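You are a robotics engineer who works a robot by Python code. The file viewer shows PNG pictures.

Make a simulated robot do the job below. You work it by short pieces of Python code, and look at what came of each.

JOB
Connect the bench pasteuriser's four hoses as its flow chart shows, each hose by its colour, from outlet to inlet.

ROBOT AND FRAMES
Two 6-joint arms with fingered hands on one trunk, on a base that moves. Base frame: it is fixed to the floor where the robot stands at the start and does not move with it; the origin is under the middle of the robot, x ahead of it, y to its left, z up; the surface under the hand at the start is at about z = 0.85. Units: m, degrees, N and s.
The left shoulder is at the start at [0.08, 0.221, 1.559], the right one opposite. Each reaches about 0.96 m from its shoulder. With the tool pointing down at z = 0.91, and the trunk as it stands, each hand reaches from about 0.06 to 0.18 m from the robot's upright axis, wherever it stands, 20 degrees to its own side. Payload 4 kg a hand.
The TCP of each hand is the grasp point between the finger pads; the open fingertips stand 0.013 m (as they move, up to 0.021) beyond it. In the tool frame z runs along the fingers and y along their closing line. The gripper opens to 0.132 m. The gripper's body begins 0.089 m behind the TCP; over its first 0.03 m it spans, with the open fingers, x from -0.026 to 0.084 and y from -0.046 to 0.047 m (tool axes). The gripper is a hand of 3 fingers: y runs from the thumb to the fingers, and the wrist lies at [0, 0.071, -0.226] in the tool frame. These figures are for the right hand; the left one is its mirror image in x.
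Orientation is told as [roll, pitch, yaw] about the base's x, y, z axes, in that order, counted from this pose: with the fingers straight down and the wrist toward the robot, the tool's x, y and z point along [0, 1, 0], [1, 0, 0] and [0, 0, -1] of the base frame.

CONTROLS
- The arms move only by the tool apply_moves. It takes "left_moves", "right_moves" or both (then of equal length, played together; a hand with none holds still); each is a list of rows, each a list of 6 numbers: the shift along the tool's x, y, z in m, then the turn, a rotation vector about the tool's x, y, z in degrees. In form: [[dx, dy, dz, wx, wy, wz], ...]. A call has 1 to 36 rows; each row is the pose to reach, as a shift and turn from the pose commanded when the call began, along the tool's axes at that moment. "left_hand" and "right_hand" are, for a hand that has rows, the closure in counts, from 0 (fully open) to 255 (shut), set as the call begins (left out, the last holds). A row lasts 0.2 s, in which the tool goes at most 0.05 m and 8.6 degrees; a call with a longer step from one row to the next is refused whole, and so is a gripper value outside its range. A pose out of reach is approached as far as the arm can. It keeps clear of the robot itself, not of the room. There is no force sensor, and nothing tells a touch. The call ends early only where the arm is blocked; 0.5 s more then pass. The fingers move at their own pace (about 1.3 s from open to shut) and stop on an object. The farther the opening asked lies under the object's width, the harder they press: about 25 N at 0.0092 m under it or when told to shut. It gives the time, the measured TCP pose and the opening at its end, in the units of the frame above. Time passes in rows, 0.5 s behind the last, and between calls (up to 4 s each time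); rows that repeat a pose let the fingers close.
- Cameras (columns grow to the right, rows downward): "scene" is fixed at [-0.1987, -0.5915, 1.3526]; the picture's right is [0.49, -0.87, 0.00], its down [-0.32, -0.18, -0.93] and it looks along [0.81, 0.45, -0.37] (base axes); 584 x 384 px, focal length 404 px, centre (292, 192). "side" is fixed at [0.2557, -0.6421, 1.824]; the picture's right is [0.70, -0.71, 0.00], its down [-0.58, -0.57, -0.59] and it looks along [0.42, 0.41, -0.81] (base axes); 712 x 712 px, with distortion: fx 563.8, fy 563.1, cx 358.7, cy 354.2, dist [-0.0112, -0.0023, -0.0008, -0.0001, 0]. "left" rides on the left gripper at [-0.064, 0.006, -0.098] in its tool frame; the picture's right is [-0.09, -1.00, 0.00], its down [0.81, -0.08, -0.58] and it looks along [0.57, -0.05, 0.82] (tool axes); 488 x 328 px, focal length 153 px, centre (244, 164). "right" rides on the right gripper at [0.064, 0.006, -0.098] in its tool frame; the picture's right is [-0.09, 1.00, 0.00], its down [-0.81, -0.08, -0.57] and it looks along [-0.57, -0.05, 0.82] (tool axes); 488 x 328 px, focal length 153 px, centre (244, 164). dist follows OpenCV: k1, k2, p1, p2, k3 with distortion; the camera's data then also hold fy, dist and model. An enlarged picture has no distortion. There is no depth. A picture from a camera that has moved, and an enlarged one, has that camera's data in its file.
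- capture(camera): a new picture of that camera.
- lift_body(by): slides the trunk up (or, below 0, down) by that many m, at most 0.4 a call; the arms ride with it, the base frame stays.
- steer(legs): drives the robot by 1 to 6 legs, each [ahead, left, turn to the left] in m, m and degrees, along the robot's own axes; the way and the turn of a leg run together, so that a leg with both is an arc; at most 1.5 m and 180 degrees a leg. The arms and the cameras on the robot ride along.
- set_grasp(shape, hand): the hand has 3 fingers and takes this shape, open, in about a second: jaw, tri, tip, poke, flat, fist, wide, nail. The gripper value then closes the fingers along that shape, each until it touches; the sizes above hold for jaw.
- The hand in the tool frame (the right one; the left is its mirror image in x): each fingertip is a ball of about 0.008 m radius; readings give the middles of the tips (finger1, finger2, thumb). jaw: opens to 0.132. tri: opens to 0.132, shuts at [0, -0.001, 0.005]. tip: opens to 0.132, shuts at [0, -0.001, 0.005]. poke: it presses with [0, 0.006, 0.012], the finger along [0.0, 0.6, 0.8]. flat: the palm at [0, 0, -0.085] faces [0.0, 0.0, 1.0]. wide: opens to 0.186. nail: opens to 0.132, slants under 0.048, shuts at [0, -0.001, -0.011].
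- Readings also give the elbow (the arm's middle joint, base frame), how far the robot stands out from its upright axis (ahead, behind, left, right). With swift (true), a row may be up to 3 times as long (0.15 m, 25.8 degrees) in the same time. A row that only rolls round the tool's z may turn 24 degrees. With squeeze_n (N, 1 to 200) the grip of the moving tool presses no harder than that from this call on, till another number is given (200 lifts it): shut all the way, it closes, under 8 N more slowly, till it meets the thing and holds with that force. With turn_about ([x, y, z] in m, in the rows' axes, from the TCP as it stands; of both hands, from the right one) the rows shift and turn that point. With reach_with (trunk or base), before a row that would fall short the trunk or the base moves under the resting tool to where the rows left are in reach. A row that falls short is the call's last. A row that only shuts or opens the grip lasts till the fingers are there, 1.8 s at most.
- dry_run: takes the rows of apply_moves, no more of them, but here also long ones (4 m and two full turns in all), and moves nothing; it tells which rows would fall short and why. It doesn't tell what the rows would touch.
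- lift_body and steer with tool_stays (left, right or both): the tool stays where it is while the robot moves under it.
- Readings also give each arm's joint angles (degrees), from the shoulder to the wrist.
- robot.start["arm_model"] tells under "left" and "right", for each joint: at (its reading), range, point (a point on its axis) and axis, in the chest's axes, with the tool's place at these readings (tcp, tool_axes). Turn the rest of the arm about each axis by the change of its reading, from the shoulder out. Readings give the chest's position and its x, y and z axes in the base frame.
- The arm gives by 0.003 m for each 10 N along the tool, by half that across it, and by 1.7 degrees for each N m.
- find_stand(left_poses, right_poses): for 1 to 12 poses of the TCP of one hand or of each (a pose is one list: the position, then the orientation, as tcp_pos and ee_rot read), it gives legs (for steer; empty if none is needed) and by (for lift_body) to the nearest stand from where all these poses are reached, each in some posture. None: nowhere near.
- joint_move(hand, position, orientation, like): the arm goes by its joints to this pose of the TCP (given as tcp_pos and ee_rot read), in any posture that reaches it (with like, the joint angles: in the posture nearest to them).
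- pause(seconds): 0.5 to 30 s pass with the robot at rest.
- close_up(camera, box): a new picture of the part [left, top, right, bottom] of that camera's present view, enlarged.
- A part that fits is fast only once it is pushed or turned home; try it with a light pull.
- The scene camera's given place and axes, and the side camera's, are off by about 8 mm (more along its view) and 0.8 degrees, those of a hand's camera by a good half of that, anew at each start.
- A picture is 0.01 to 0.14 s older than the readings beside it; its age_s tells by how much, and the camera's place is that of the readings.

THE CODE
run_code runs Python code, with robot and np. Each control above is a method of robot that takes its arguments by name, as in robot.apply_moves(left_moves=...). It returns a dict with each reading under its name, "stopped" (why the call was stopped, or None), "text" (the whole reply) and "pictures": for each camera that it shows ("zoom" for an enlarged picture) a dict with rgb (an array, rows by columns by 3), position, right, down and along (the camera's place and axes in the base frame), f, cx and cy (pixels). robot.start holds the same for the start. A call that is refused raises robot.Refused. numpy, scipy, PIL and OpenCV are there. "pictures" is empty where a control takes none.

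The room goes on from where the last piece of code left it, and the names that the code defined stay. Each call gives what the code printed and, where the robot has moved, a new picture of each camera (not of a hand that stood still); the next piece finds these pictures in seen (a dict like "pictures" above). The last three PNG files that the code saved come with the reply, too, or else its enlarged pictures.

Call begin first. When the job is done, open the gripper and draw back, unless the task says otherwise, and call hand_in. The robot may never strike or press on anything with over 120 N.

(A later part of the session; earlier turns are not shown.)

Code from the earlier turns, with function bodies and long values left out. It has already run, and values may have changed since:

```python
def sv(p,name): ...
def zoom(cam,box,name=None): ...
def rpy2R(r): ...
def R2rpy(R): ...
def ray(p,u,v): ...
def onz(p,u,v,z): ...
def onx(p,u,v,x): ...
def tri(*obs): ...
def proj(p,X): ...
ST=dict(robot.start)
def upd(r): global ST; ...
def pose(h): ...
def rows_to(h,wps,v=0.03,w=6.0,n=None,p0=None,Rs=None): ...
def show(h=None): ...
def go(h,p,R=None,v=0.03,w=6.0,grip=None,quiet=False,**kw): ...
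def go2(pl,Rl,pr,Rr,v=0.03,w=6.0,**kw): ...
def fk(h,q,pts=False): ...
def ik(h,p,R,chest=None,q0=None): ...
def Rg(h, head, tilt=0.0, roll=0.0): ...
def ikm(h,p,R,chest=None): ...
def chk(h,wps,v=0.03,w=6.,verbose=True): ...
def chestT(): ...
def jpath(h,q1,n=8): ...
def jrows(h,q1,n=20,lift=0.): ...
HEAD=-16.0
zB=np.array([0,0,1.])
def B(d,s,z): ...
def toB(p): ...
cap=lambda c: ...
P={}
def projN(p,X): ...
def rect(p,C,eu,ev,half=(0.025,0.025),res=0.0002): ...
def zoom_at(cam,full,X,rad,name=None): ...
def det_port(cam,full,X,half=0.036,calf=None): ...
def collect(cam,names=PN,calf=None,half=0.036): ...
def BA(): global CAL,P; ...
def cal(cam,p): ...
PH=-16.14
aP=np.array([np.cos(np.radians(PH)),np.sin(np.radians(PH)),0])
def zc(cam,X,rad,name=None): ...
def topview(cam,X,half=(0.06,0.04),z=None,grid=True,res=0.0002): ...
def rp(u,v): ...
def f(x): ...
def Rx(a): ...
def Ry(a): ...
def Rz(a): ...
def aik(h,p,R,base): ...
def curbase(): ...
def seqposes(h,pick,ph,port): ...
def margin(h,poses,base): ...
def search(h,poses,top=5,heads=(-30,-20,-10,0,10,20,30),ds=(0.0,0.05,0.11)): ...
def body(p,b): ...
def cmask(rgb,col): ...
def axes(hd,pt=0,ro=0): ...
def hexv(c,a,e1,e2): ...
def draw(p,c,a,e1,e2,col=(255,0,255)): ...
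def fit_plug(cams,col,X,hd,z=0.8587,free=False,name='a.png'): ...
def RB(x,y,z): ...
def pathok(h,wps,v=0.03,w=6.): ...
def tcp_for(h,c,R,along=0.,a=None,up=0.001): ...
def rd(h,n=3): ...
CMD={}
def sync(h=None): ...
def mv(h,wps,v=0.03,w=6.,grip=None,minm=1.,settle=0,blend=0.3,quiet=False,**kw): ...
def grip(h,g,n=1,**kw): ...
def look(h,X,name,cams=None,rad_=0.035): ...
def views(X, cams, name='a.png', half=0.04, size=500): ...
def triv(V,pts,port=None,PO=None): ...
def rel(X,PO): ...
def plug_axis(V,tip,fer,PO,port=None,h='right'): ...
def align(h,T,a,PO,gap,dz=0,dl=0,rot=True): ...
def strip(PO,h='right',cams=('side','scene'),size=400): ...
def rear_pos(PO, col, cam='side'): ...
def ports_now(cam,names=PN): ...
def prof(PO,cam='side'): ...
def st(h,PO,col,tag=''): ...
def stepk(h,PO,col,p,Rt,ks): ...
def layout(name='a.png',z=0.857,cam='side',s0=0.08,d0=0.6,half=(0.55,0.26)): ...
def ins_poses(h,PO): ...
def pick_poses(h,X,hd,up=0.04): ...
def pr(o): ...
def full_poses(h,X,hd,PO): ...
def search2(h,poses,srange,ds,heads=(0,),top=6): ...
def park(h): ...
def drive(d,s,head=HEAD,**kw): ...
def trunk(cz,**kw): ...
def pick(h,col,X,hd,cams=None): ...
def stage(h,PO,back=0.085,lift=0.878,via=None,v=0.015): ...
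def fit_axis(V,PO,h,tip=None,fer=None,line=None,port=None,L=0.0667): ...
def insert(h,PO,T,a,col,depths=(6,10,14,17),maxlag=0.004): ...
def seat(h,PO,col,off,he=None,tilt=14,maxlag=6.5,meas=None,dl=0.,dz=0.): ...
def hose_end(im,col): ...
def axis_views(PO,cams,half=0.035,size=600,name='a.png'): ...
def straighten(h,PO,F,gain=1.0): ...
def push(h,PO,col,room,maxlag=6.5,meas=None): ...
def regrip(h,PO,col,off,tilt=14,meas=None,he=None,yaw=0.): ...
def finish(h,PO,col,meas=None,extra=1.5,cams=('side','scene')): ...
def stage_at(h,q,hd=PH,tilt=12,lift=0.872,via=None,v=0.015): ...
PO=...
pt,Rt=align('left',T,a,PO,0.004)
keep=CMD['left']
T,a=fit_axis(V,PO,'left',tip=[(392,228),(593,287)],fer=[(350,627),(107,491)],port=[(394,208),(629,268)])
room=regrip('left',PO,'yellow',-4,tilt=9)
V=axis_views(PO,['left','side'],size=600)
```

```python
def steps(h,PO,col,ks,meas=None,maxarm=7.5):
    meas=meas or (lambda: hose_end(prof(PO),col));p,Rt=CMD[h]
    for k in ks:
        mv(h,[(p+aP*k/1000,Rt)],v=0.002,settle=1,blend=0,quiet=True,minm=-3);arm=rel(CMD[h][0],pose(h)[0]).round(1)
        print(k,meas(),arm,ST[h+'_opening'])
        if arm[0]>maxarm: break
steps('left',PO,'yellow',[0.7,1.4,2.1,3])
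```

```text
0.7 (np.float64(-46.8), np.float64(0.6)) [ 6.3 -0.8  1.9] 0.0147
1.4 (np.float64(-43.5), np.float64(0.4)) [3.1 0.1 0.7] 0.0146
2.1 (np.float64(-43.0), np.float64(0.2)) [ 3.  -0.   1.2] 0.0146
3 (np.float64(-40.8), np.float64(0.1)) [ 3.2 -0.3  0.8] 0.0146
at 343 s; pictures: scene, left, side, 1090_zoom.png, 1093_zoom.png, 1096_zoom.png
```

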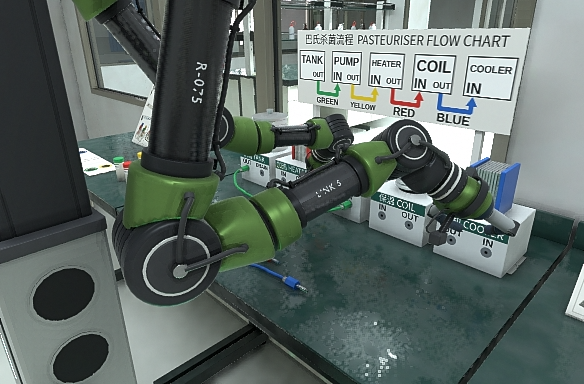

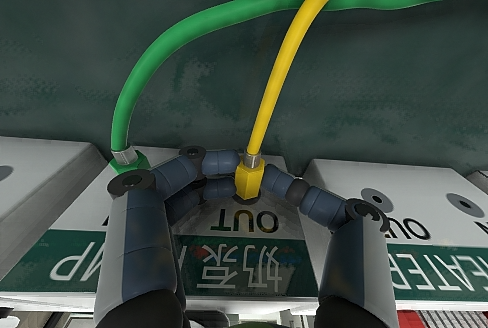

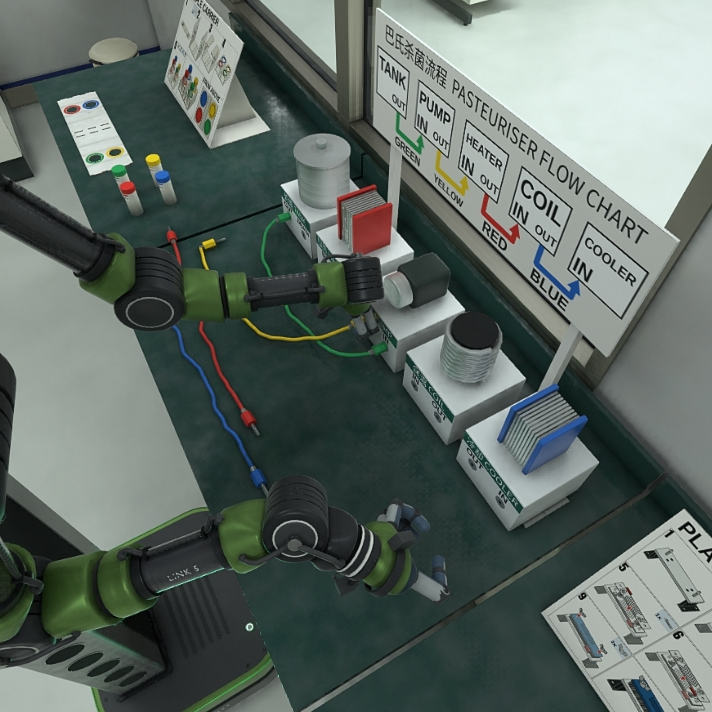

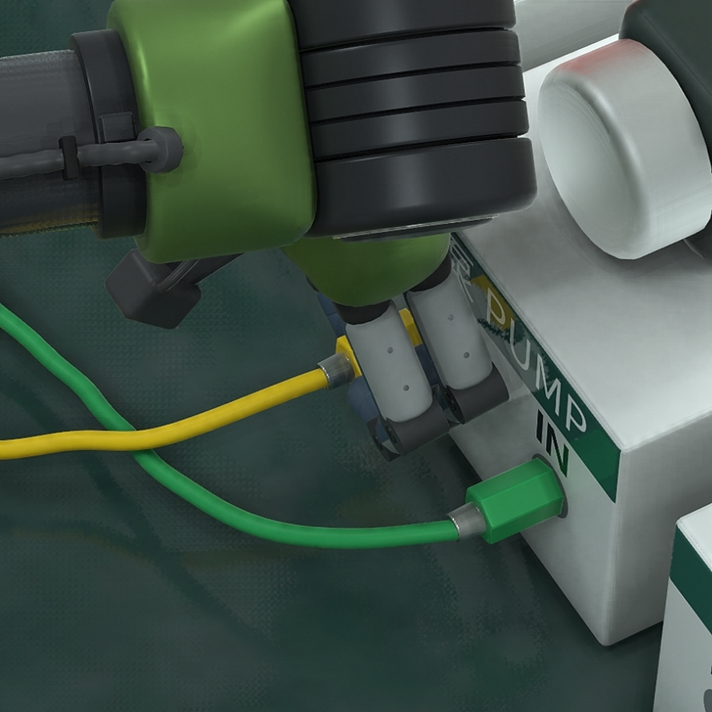

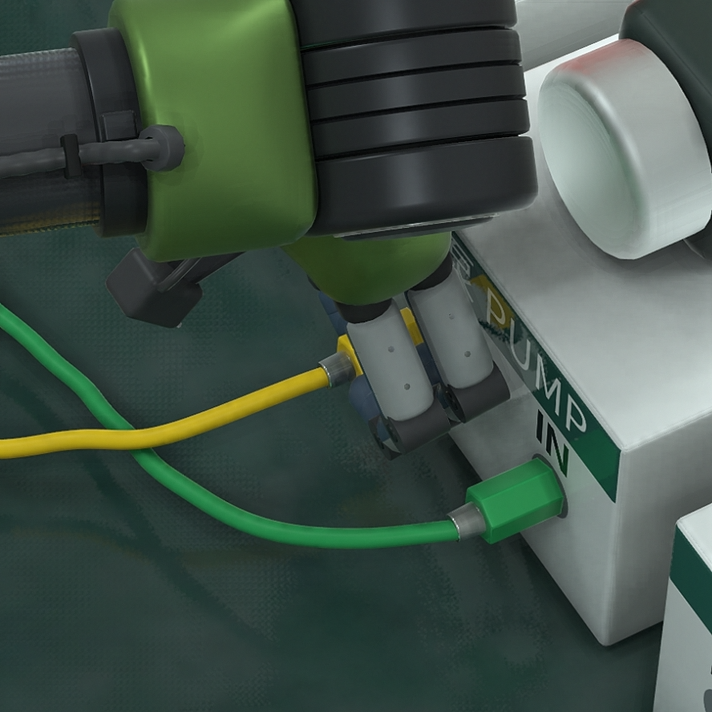

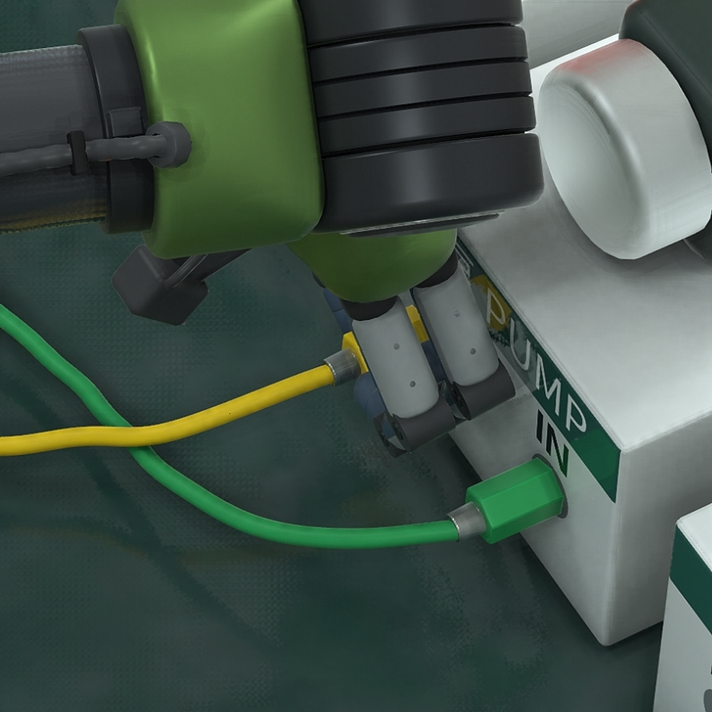

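```python
room=regrip('left',PO,'yellow',-8.5,tilt=11)
he=push('left',PO,'yellow',room)
if he>-37.8: finish('left',PO,'yellow')
else: V=axis_views(PO,['left','side'],size=600)
```

```text
grip 203 0.0273 [[-0.0124, 0.0206, -0.0112], [0.012, 0.0226, -0.0111], [0.0002, -0.0231, -0.0125]]
left B [0.7888 0.0969 0.8898] err mm [ 0.5 -1.4  1.1] deg [ 0.   0.  -0.2] open 0.0267 margin 26
grip 255 0.014 [[-0.0119, 0.0123, -0.0122], [0.0119, 0.0148, -0.0114], [0.0, -0.014, -0.0135]]
he -40.6 now (np.float64(-40.0), np.float64(0.2))
start -40.0 lag0 -0.6
1.5 hose end -40.0 0.3 lag 1.5 arm [ 0.8  1.1 -0.8] 0.014
3.0 hose end -40.0 0.2 lag 3.0 arm [ 2.1  1.1 -0.8] 0.0139
4.5 hose end -40.0 0.2 lag 4.5 arm [ 3.5  1.2 -0.7] 0.014
6.0 hose end -37.8 0.4 lag 3.8 arm [2.5 1.2 0.9] 0.014
7.5 hose end -36.3 0.4 lag 3.8 arm [ 2.1 -0.3  0.6] 0.014
9.0 hose end -36.3 0.4 lag 5.3 arm [ 3.5 -0.3  0.7] 0.014
1.5 (np.float64(-36.4), np.float64(0.4)) [ 4.9 -0.4  0.9]
-3.5 (np.float64(-36.4), np.float64(0.4)) [ 0.1 -0.3  0.8]
-4.7 (np.float64(-36.3), np.float64(0.4)) [-0.9 -0.2  0.7]
-1.5 (np.float64(-36.3), np.float64(0.4)) [ 2.2 -0.2  0.7]
-3.5 (np.float64(-36.3), np.float64(0.4)) [ 0.3 -0.2  0.7]
grip 198 0.0306 [[-0.0116, 0.0233, -0.0106], [0.012, 0.0234, -0.0118], [-0.0005, -0.0242, -0.0118]]
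left B [0.7329 0.0961 0.9485] err mm [-0.8 -2.3 -0.2] deg [-0.  -0.1 -0.2] open 0.0307 margin 14
free None
at 358 s; pictures: scene, left, side, a.png
```

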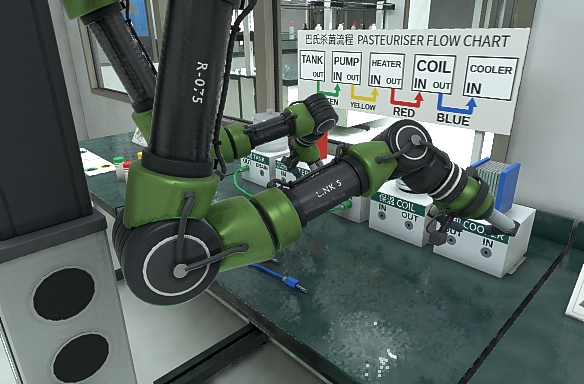

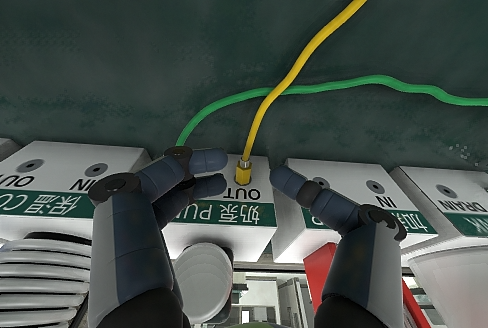

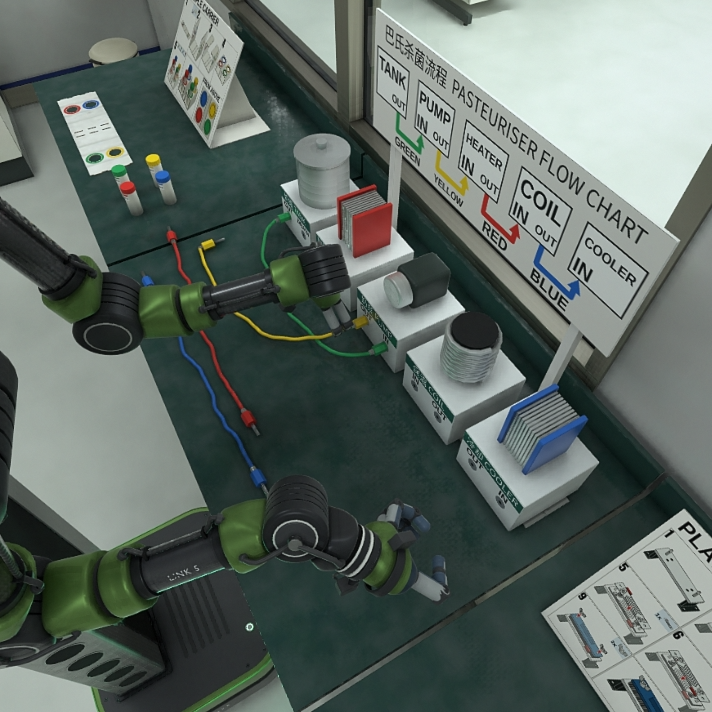

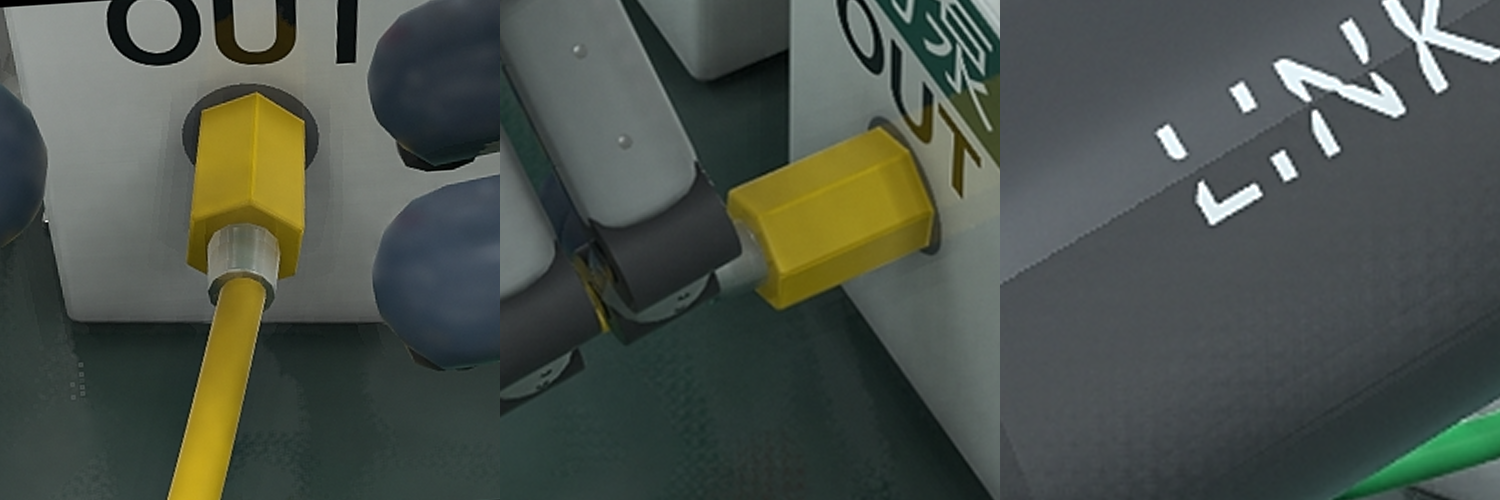

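```python
trunk(1.53)
mv('left',[(RB(0.45,0.3,1.0),Rg('left',HEAD,10))],grip=170)
drive(0.16,0.12)
Xy=onz(cal('side',seen['side']),208,243,0.859);print(toB(Xy))
mv('left',[(Xy+zB*0.06,Rg('left',HEAD+10,0))],settle=1)
Xy,hy=fit_plug(['left'],'yellow',Xy,HEAD+10)
b=curbase();print(margin('left',full_poses('left',Xy,hy,P['heat_in']),b),[margin('left',ins_poses('left',P['heat_in']),b[:3]+(cz,)) for cz in(1.52,1.5,1.48)])
layout('c.png')
```

```text
chest z 1.5268
left B [0.6185 0.2559 1.0003] err mm [0.8 0.5 0.3] deg [-0.1 -0.1  0. ] open 0.0441 margin 13
base [0.1591 0.119  0.    ] -15.9
[0.6118 0.531  0.859 ]
left B [0.6103 0.5318 0.9169] err mm [-1.6  0.9 -2.1] deg [-0.2 -0.2  0.1] open 0.0441 margin 21
yellow B [0.6103 0.5226 0.8587] head,pitch,roll [-13.465   -0.0025  -0.114 ] rms mm 0.27
18.499051746178992 [np.float64(20.538869058527027), np.float64(18.107467647663768), np.float64(15.725448792613648)]
at 366 s; pictures: scene, right, left, side, a.png, c.png
```

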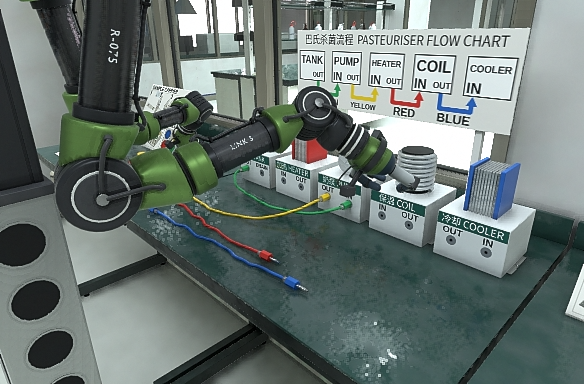

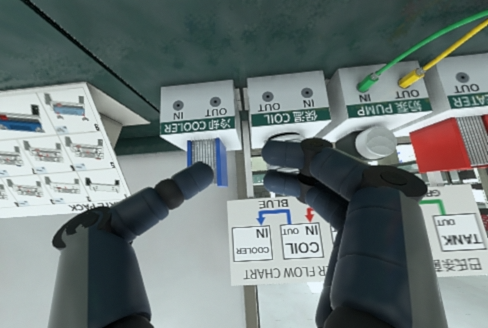

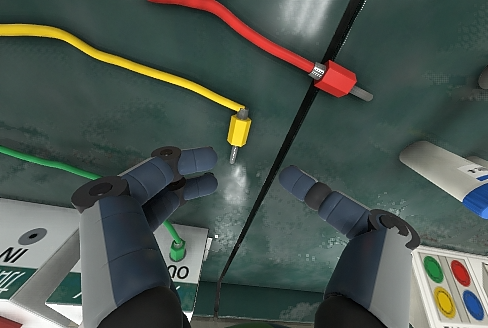

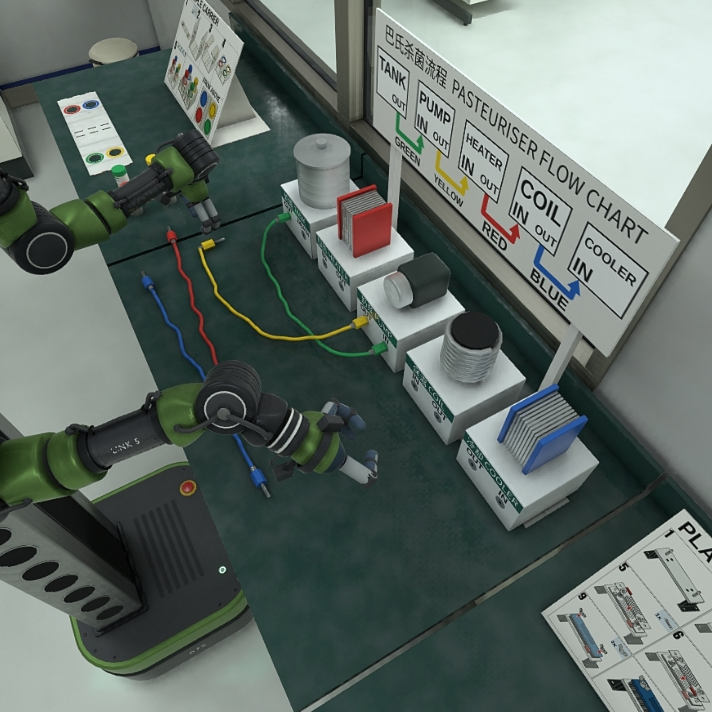

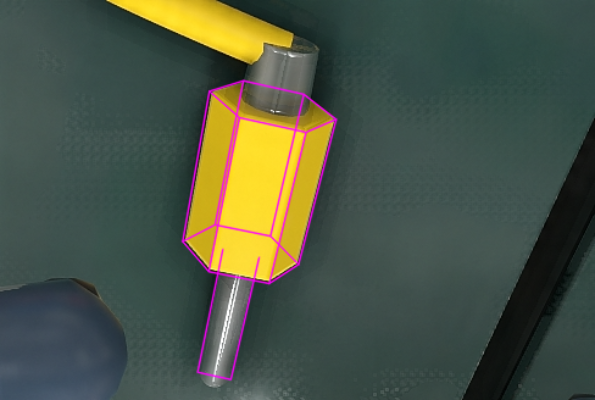

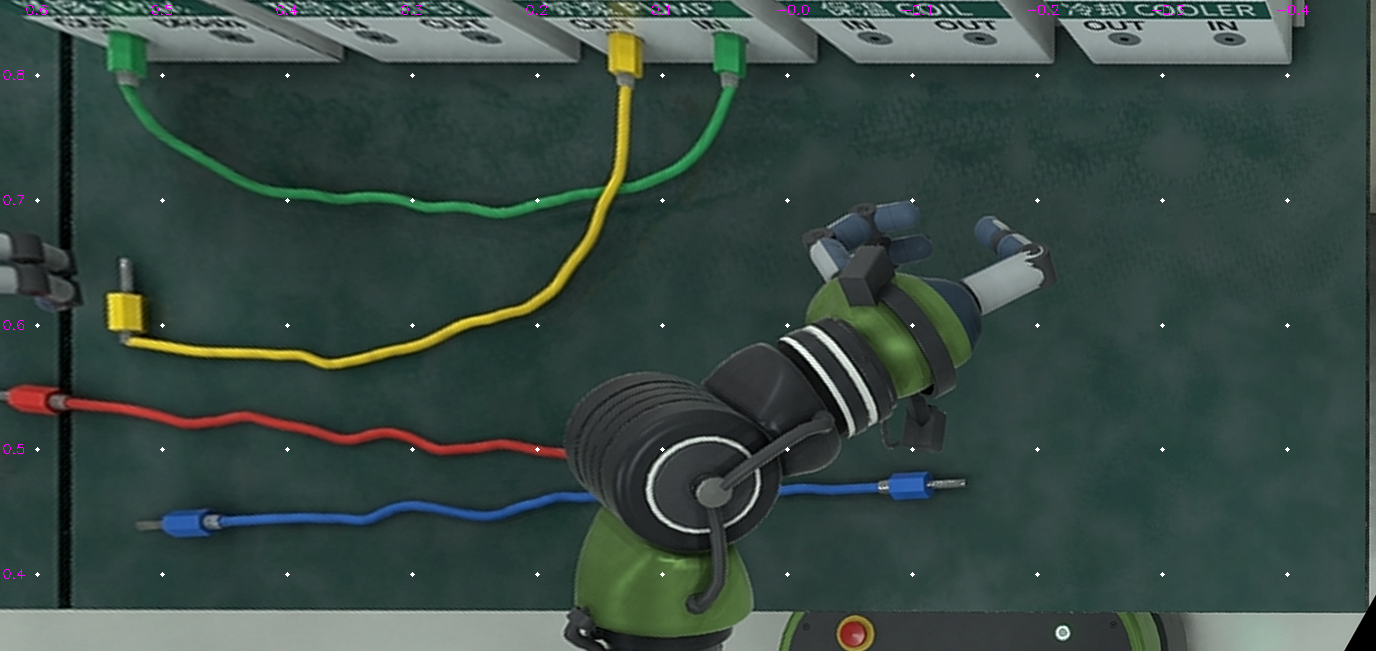

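```python
t,R,hd=pick('left','yellow',Xy,hy)
```

```text
left B [0.6104 0.5254 0.8847] err mm [ 0.2  2.8 -0.3] deg [-0.2  0.1  0.2] open 0.037 margin 31
yellow B [0.6108 0.5242 0.8587] head,pitch,roll [-13.5508  -0.0057   0.0805] rms mm 0.35
left B [0.6093 0.5248 0.8564] err mm [-1.5  0.6 -1.6] deg [-0.   0.1 -0.1] open 0.037 margin 36
left B [0.6109 0.525  0.8481] err mm [0.2 0.8 0.9] deg [ 0.2  0.  -0. ] open 0.0373 margin 39
grip 255 0.0217 [[-0.0115, 0.0165, -0.011], [0.0127, 0.0166, -0.0113], [0.0001, -0.0194, -0.0135]]
left B [0.6091 0.524  0.861 ] err mm [-1.7 -0.2  1.8] deg [ 0.   0.  -0.2] open 0.0183 margin 38
grip 255 0.0179 [[-0.0121, 0.0157, -0.0112], [0.0124, 0.0143, -0.0116], [-0.0001, -0.0178, -0.0129]]
at 372 s; pictures: scene, left, side, b.png, a.png
```

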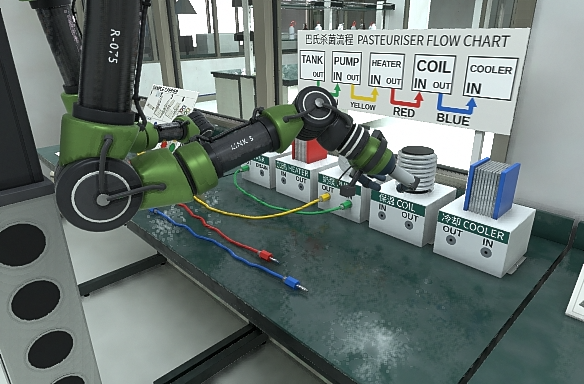

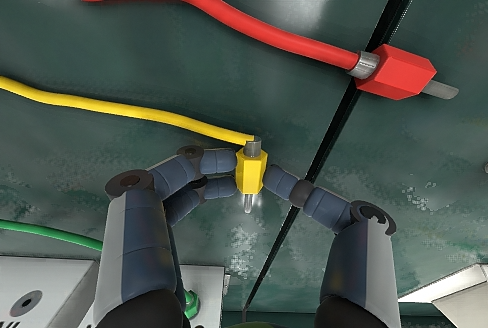

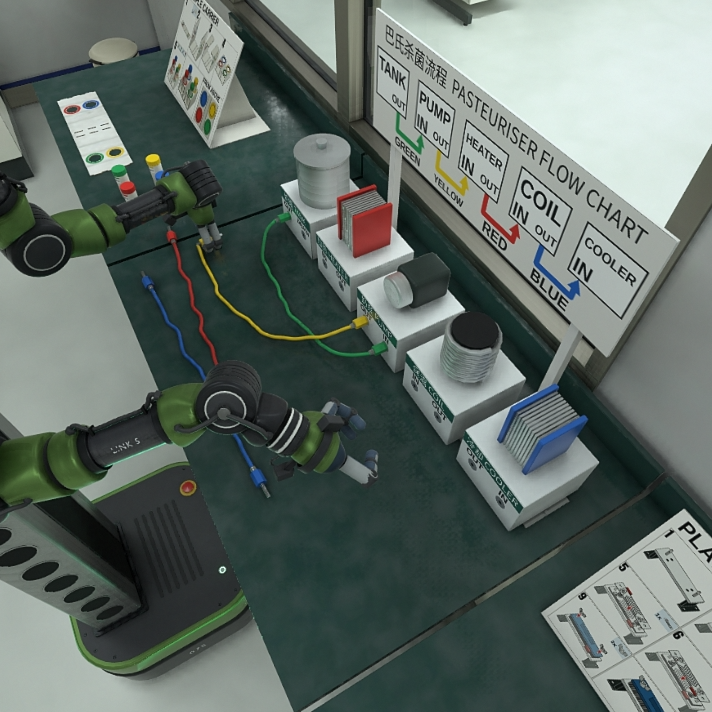

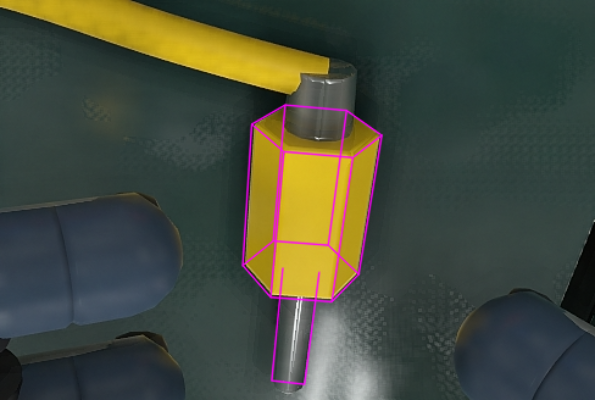

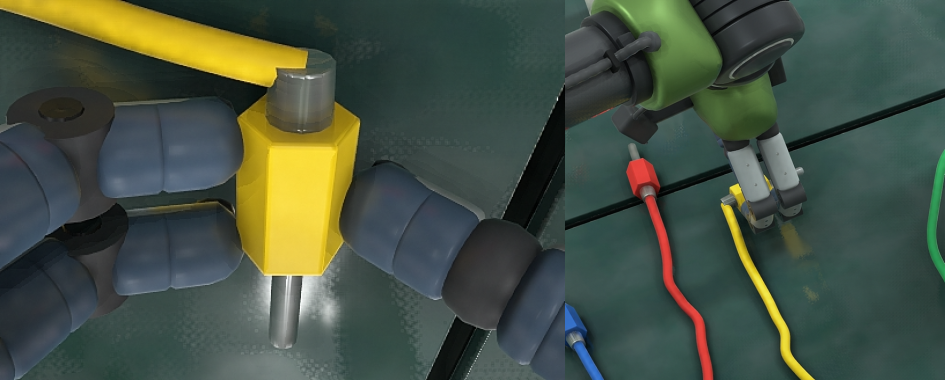

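```python
PO=P['heat_in'];R0_=Rg('left',PH,0)
mv('left',[(t+zB*0.03,R),(B(0.67,0.38,0.895),R0_),(B(0.71,0.30,0.895),R0_),(PO-aP*0.064-zB*0.012,R0_)],v=0.015,settle=1)
print(ST['left_fingertips'])
V=views(PO-aP*0.045,['left','side'],half=0.055,size=700)
```

```text
left B [0.7507 0.2891 0.8871] err mm [ 2.2  0.4 -1.6] deg [0.1 0.2 0.1] open 0.0176 margin 20
[[-0.0121, 0.0145, -0.0109], [0.0125, 0.0136, -0.0123], [-0.0001, -0.0178, -0.0129]]
at 377 s; pictures: scene, left, side, a.png
```

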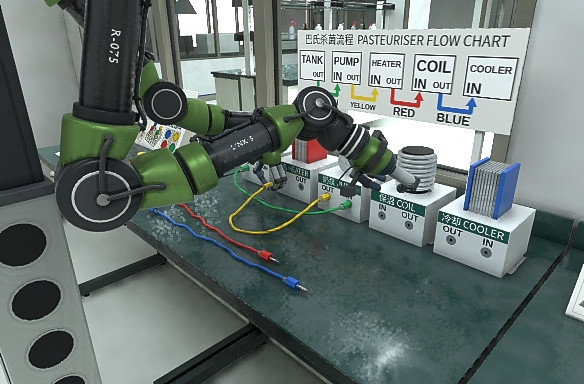

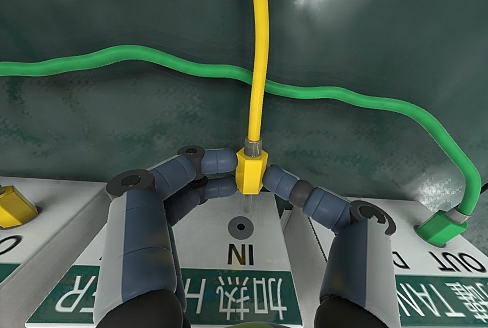

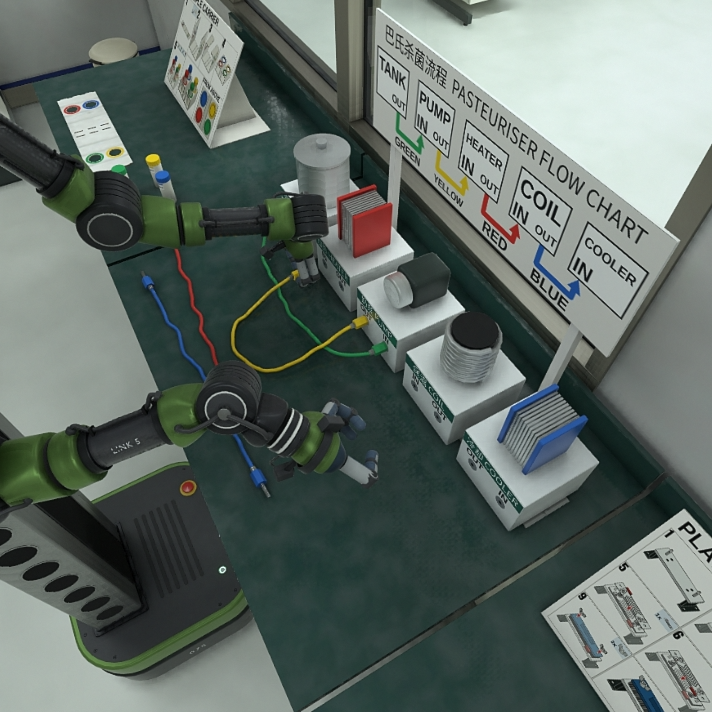

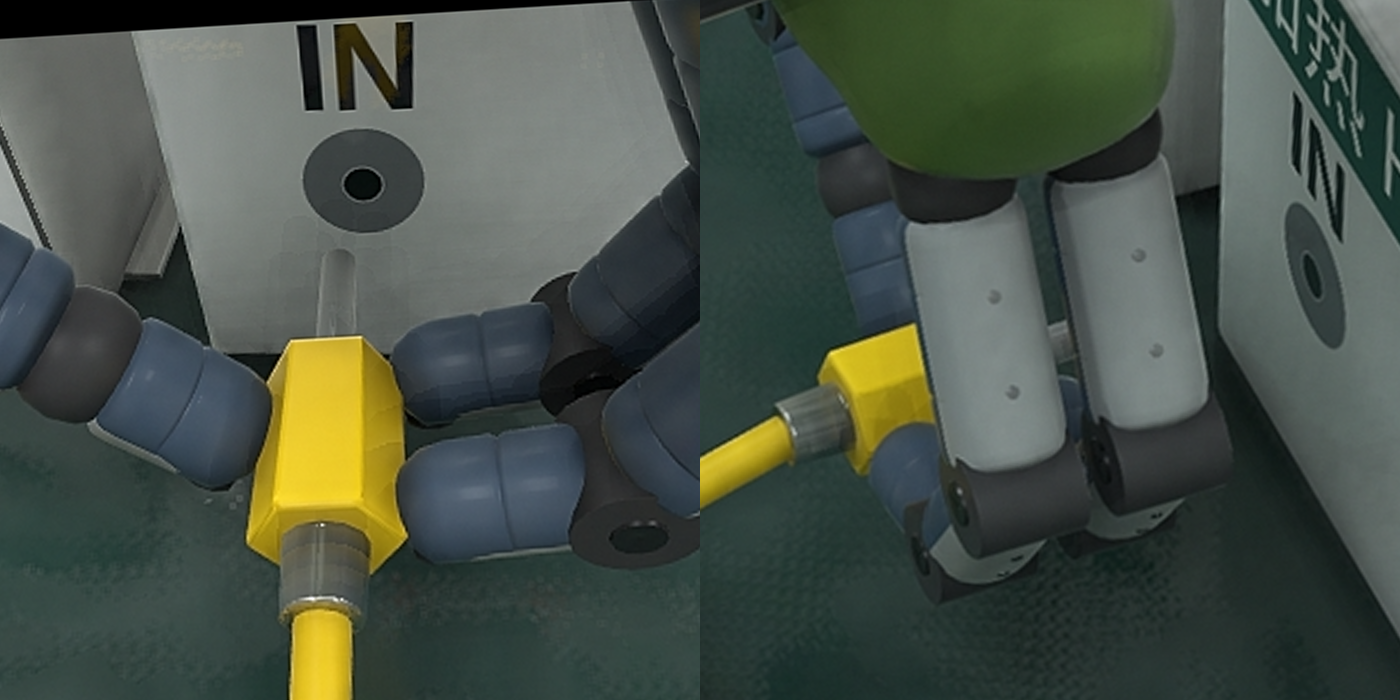

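```python
T,a=fit_axis(V,PO,'left',tip=[(338,262),None],fer=[(322,620),(84,436)],line=[None,[(364,342)]],port=[(363,184),(613,276)])
pt,Rt=align('left',T,a,PO,0.005);print(R2rpy(Rt))
keep=CMD['left'];trunk(1.485,tool_stays='left');CMD['left']=keep
mv('left',[(pt-aP*0.005,Rt),(pt,Rt)],v=0.005,w=3,settle=1,blend=0)
V=views(PO-aP*0.035,['left','side'],half=0.045,size=750)
```

```text
tip [-22.6   3.6  -1.6] yaw,pitch [2.3 0.7] dL -0.0 res 0.22 tool [ 0.0392 -0.0031 -0.0121] [ 0.9992 -0.0381 -0.0149]
[  -0.7187    0.0171 -108.4218]
chest z 1.486
left B [0.768  0.2869 0.8893] err mm [ 1.5 -0.  -1. ] deg [-0.  -0.1 -0.2] open 0.0176 margin 18
at 380 s; pictures: scene, right, left, side, a.png
```

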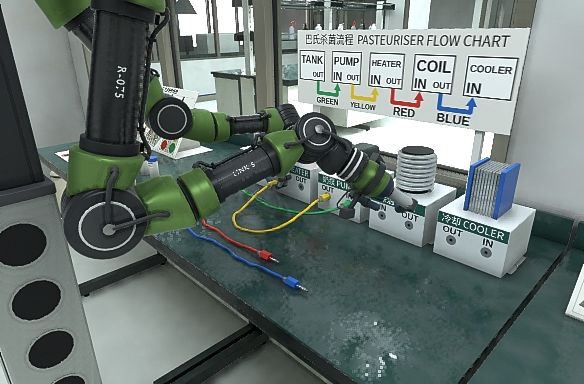

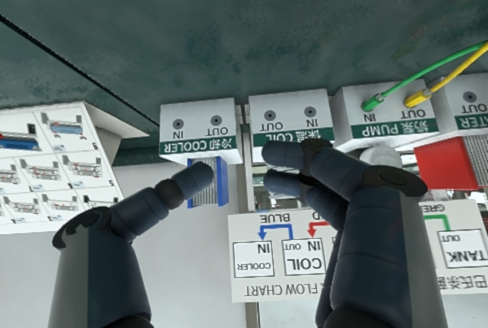

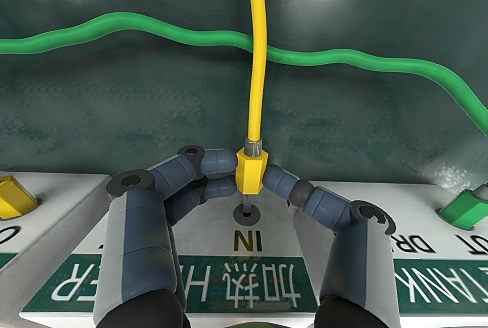

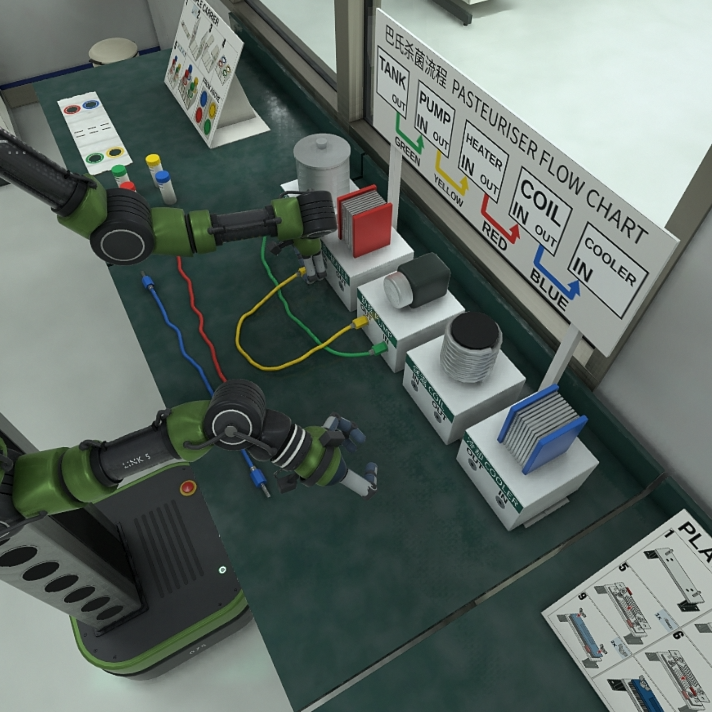

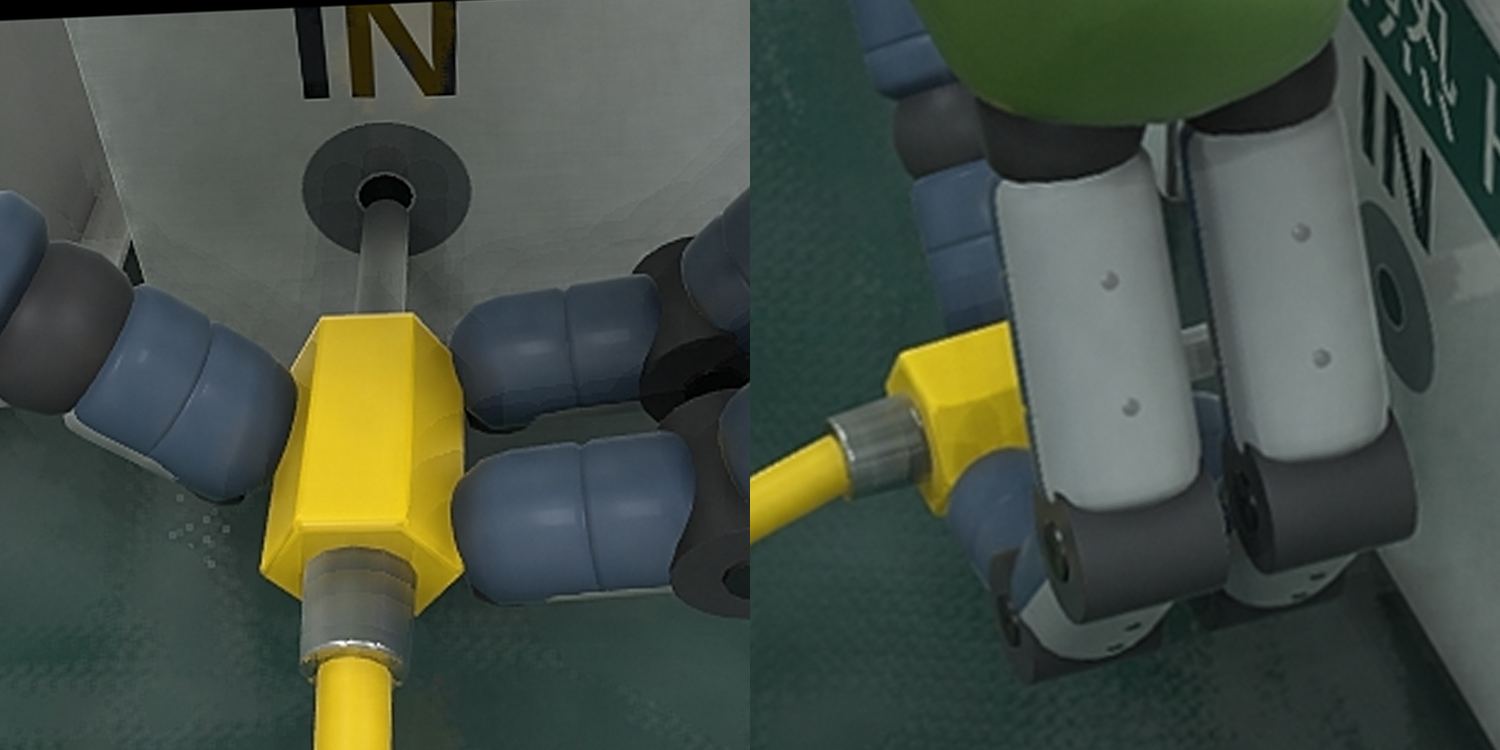

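```python
T,a=fit_axis(V,PO,'left',tip=[(385,217),None],fer=[(353,671),(90,460)],line=[None,[(447,350)]],port=[(386,192),(641,297)])
insert('left',PO,T,a,'yellow',depths=(6,10,13,16))
V=axis_views(PO,['left','side'],size=600)
```

```text
tip [-5.7  0.1  0.3] yaw,pitch [-0.2  0.7] dL -0.2 res 0.67 tool [ 0.0386 -0.0036 -0.0121] [ 0.9989 -0.0403 -0.0225]
depth 6 lag [-0.9  1.2  1.2] hose end (np.float64(-59.1), np.float64(0.6))
depth 10 lag [0.9 1.7 0.2] hose end (np.float64(-56.2), np.float64(0.6))
depth 13 lag [ 0.2  1.1 -0.3] hose end (np.float64(-52.7), np.float64(0.4))
depth 16 lag [-1.1  0.8  0.4] hose end (np.float64(-49.6), np.float64(0.4))
at 384 s; pictures: scene, left, side, a.png
```

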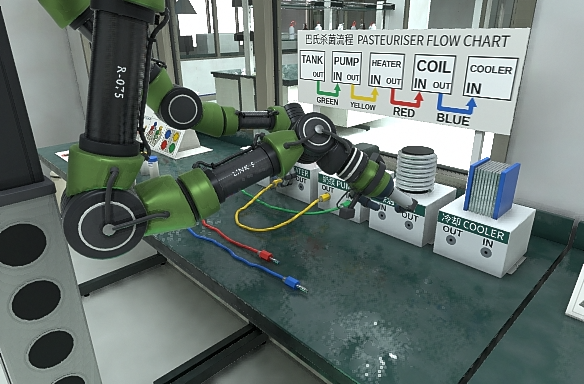

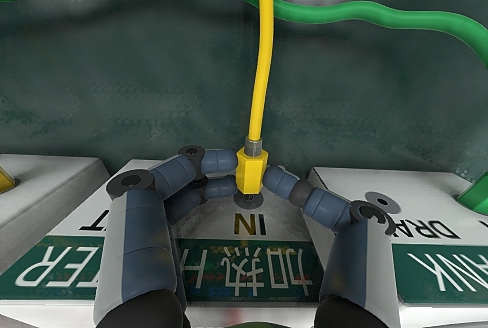

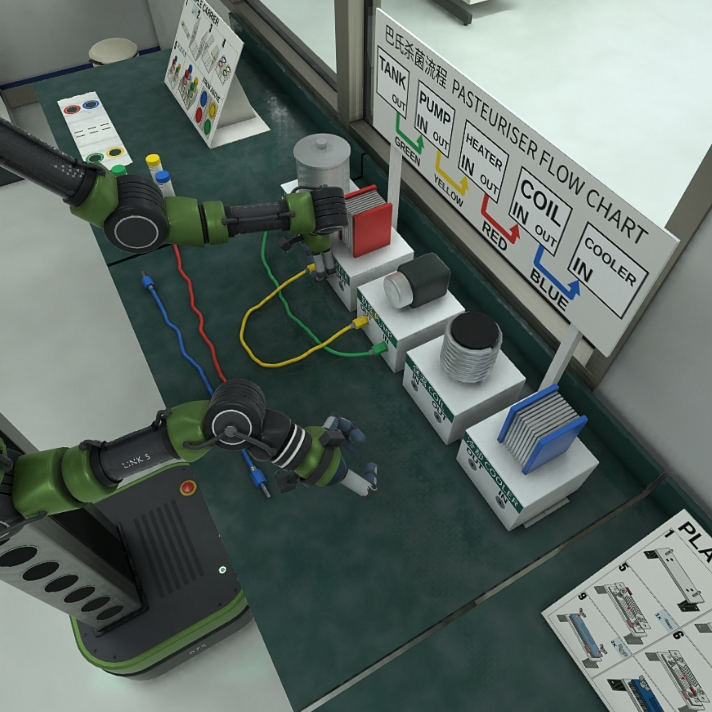

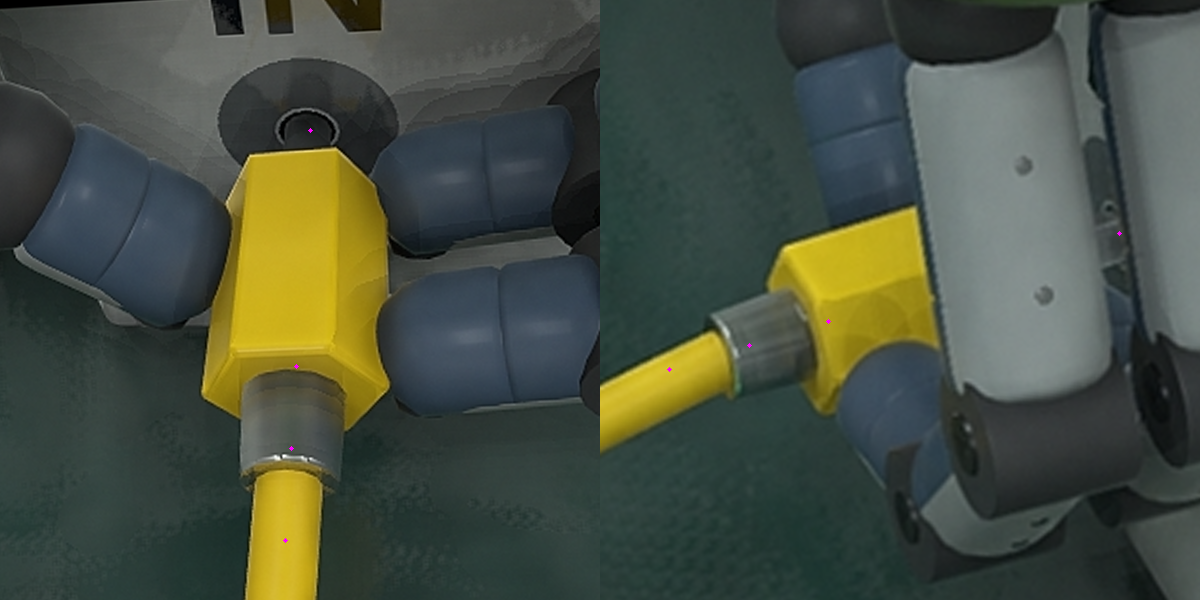

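```python
def push(h,PO,col,room,maxlag=9.,meas=None,maxarm=7.):
    meas=meas or (lambda: hose_end(prof(PO),col))
    pb,Rb=CMD[h];he0=meas()[0];k=0;lag0=(pb-pose(h)[0])@aP*1000;print('start',he0,'lag0 %.1f'%lag0);lag=0
    while True:
        k+=1.5 if lag<5.5 else 0.8
        mv(h,[(pb+aP*k/1000,Rb)],v=0.002,settle=1,blend=0,quiet=True,minm=-3)
        e=meas();adv=e[0]-he0;lag=k-adv+max(0,lag0);arm=rel(CMD[h][0],pose(h)[0]).round(1)
        print('%.1f'%k,'hose end',float(e[0]),float(e[1]),'lag %.1f'%lag,'arm',arm,ST[h+'_opening'])
        if lag>maxlag or arm[0]>maxarm or (k-max(0,min(arm[0],6))>room+0.5) or (e[0]>-37.6 and lag>4.5): break
    return e[0]
room=regrip('left',PO,'yellow',-4,tilt=7)
he=push('left',PO,'yellow',room)
V=axis_views(PO,['left','side'],size=600)
```

```text
grip 203 0.0244 [[-0.0116, 0.0195, -0.0106], [0.0126, 0.0177, -0.0109], [0.0001, -0.0218, -0.0119]]
left B [0.7839 0.2894 0.8882] err mm [ 0.5  0.7 -0.6] deg [-0.1 -0.1 -0.1] open 0.027 margin 24
grip 255 0.0161 [[-0.012, 0.0153, -0.0118], [0.0121, 0.0168, -0.0119], [0.0002, -0.0163, -0.0127]]
he -49.6 now (np.float64(-49.3), np.float64(0.3))
start -49.3 lag0 -0.6
1.5 hose end -49.4 0.3 lag 1.6 arm [ 0.9 -1.1  1.1] 0.0157
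3.0 hose end -49.1 0.7 lag 2.8 arm [ 1.7 -1.   1.3] 0.0157
4.5 hose end -48.6 0.7 lag 3.8 arm [ 2.2 -0.1  2.7] 0.0157
6.0 hose end -48.0 1.0 lag 4.7 arm [2.7 0.6 3. ] 0.0157
7.5 hose end -47.2 0.8 lag 5.4 arm [5.2 0.5 1.7] 0.0157
9.0 hose end -46.6 0.8 lag 6.3 arm [4.  0.5 2. ] 0.0157
9.8 hose end -44.8 1.0 lag 5.3 arm [2.8 0.4 3.3] 0.0153
11.3 hose end -43.5 0.8 lag 5.5 arm [3.  1.1 1.5] 0.0153
12.1 hose end -42.1 0.5 lag 4.9 arm [2.3 0.  2. ] 0.0154
13.6 hose end -41.0 0.0 lag 5.3 arm [ 2.9 -0.6  1.4] 0.0153
15.1 hose end -40.3 0.5 lag 6.1 arm [4.6 0.8 1.8] 0.0153
15.9 hose end -40.1 0.5 lag 6.7 arm [5.1 0.8 1.9] 0.0154
at 395 s; pictures: scene, left, side, a.png
```

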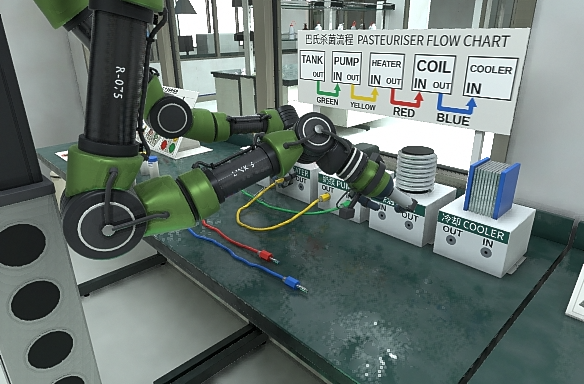

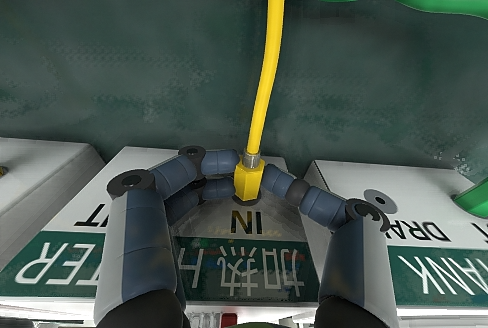

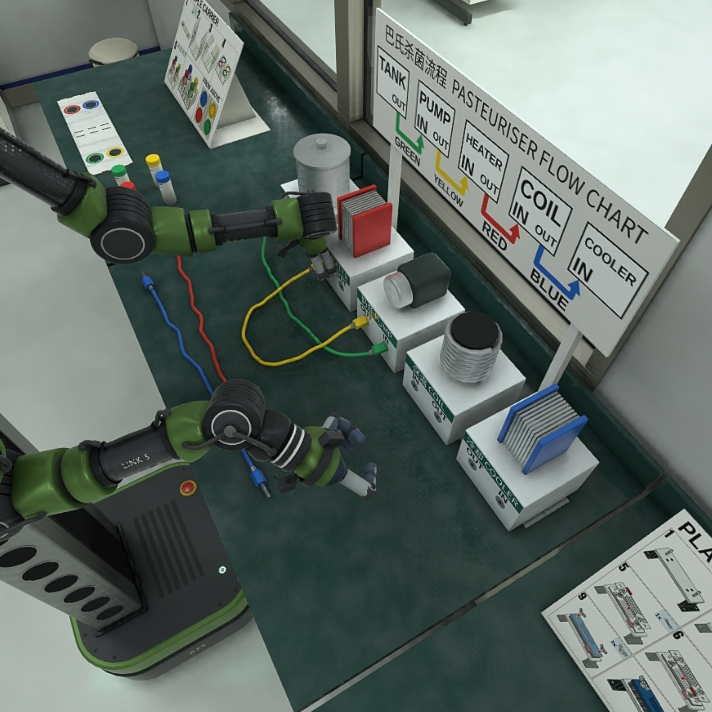

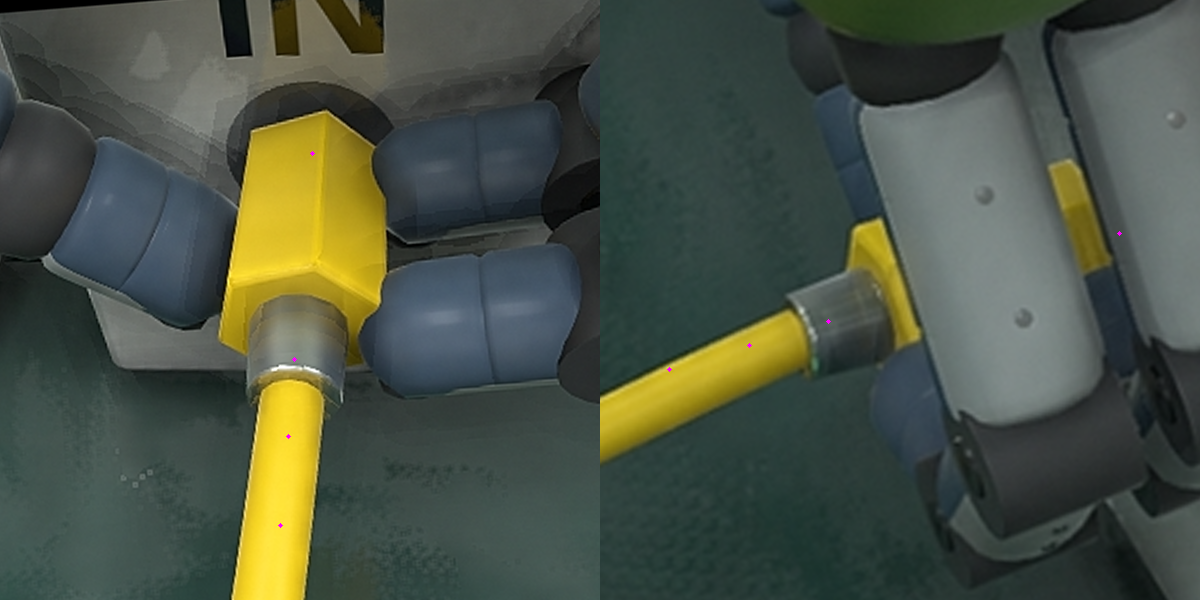

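```python
room=regrip('left',PO,'yellow',-8.5,tilt=11)
he=push('left',PO,'yellow',room)
if he>-37.6: finish('left',PO,'yellow')
else: V=axis_views(PO,['left','side'],size=600)
```

```text
grip 203 0.0259 [[-0.0121, 0.0202, -0.0115], [0.0116, 0.0214, -0.0128], [0.0003, -0.0215, -0.0125]]
left B [0.7891 0.288  0.8884] err mm [-0.2 -0.7 -0.5] deg [ 0.1  0.1 -0.2] open 0.0265 margin 26
grip 255 0.0127 [[-0.012, 0.0123, -0.0123], [0.0126, 0.0146, -0.0111], [-0.0001, -0.0153, -0.0129]]
he -40.0 now (np.float64(-39.6), np.float64(0.6))
start -39.6 lag0 0.5
1.5 hose end -39.6 0.5 lag 2.0 arm [1.8 0.3 0.9] 0.0127
3.0 hose end -39.6 0.6 lag 3.5 arm [3.2 0.3 1. ] 0.0127
4.5 hose end -39.7 0.8 lag 5.1 arm [ 5.5 -1.   2.2] 0.0127
6.0 hose end -37.9 0.6 lag 4.8 arm [4.7 0.8 2. ] 0.0127
7.5 hose end -36.6 0.6 lag 5.0 arm [5.  0.  1.2] 0.0127
1.5 (np.float64(-36.6), np.float64(0.6)) [ 6.3 -0.1  1.2]
-5.0 (np.float64(-36.6), np.float64(0.4)) [ 0.3 -0.1  1. ]
-6.2 (np.float64(-36.5), np.float64(0.1)) [ 0.7 -0.2  1.4]
-3.0 (np.float64(-36.6), np.float64(0.0)) [ 3.7 -0.2  1.4]
-5.0 (np.float64(-36.6), np.float64(-0.0)) [ 1.8 -0.3  1.4]
grip 198 0.031 [[-0.012, 0.0223, -0.0121], [0.0125, 0.0238, -0.0113], [0.0, -0.0247, -0.0112]]
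left B [0.7315 0.2872 0.9479] err mm [-0.4 -1.5 -1. ] deg [-0.  -0.1 -0.1] open 0.031 margin 14
free (np.float64(-36.7), np.float64(0.2))
at 410 s; pictures: scene, left, side, a.png
```

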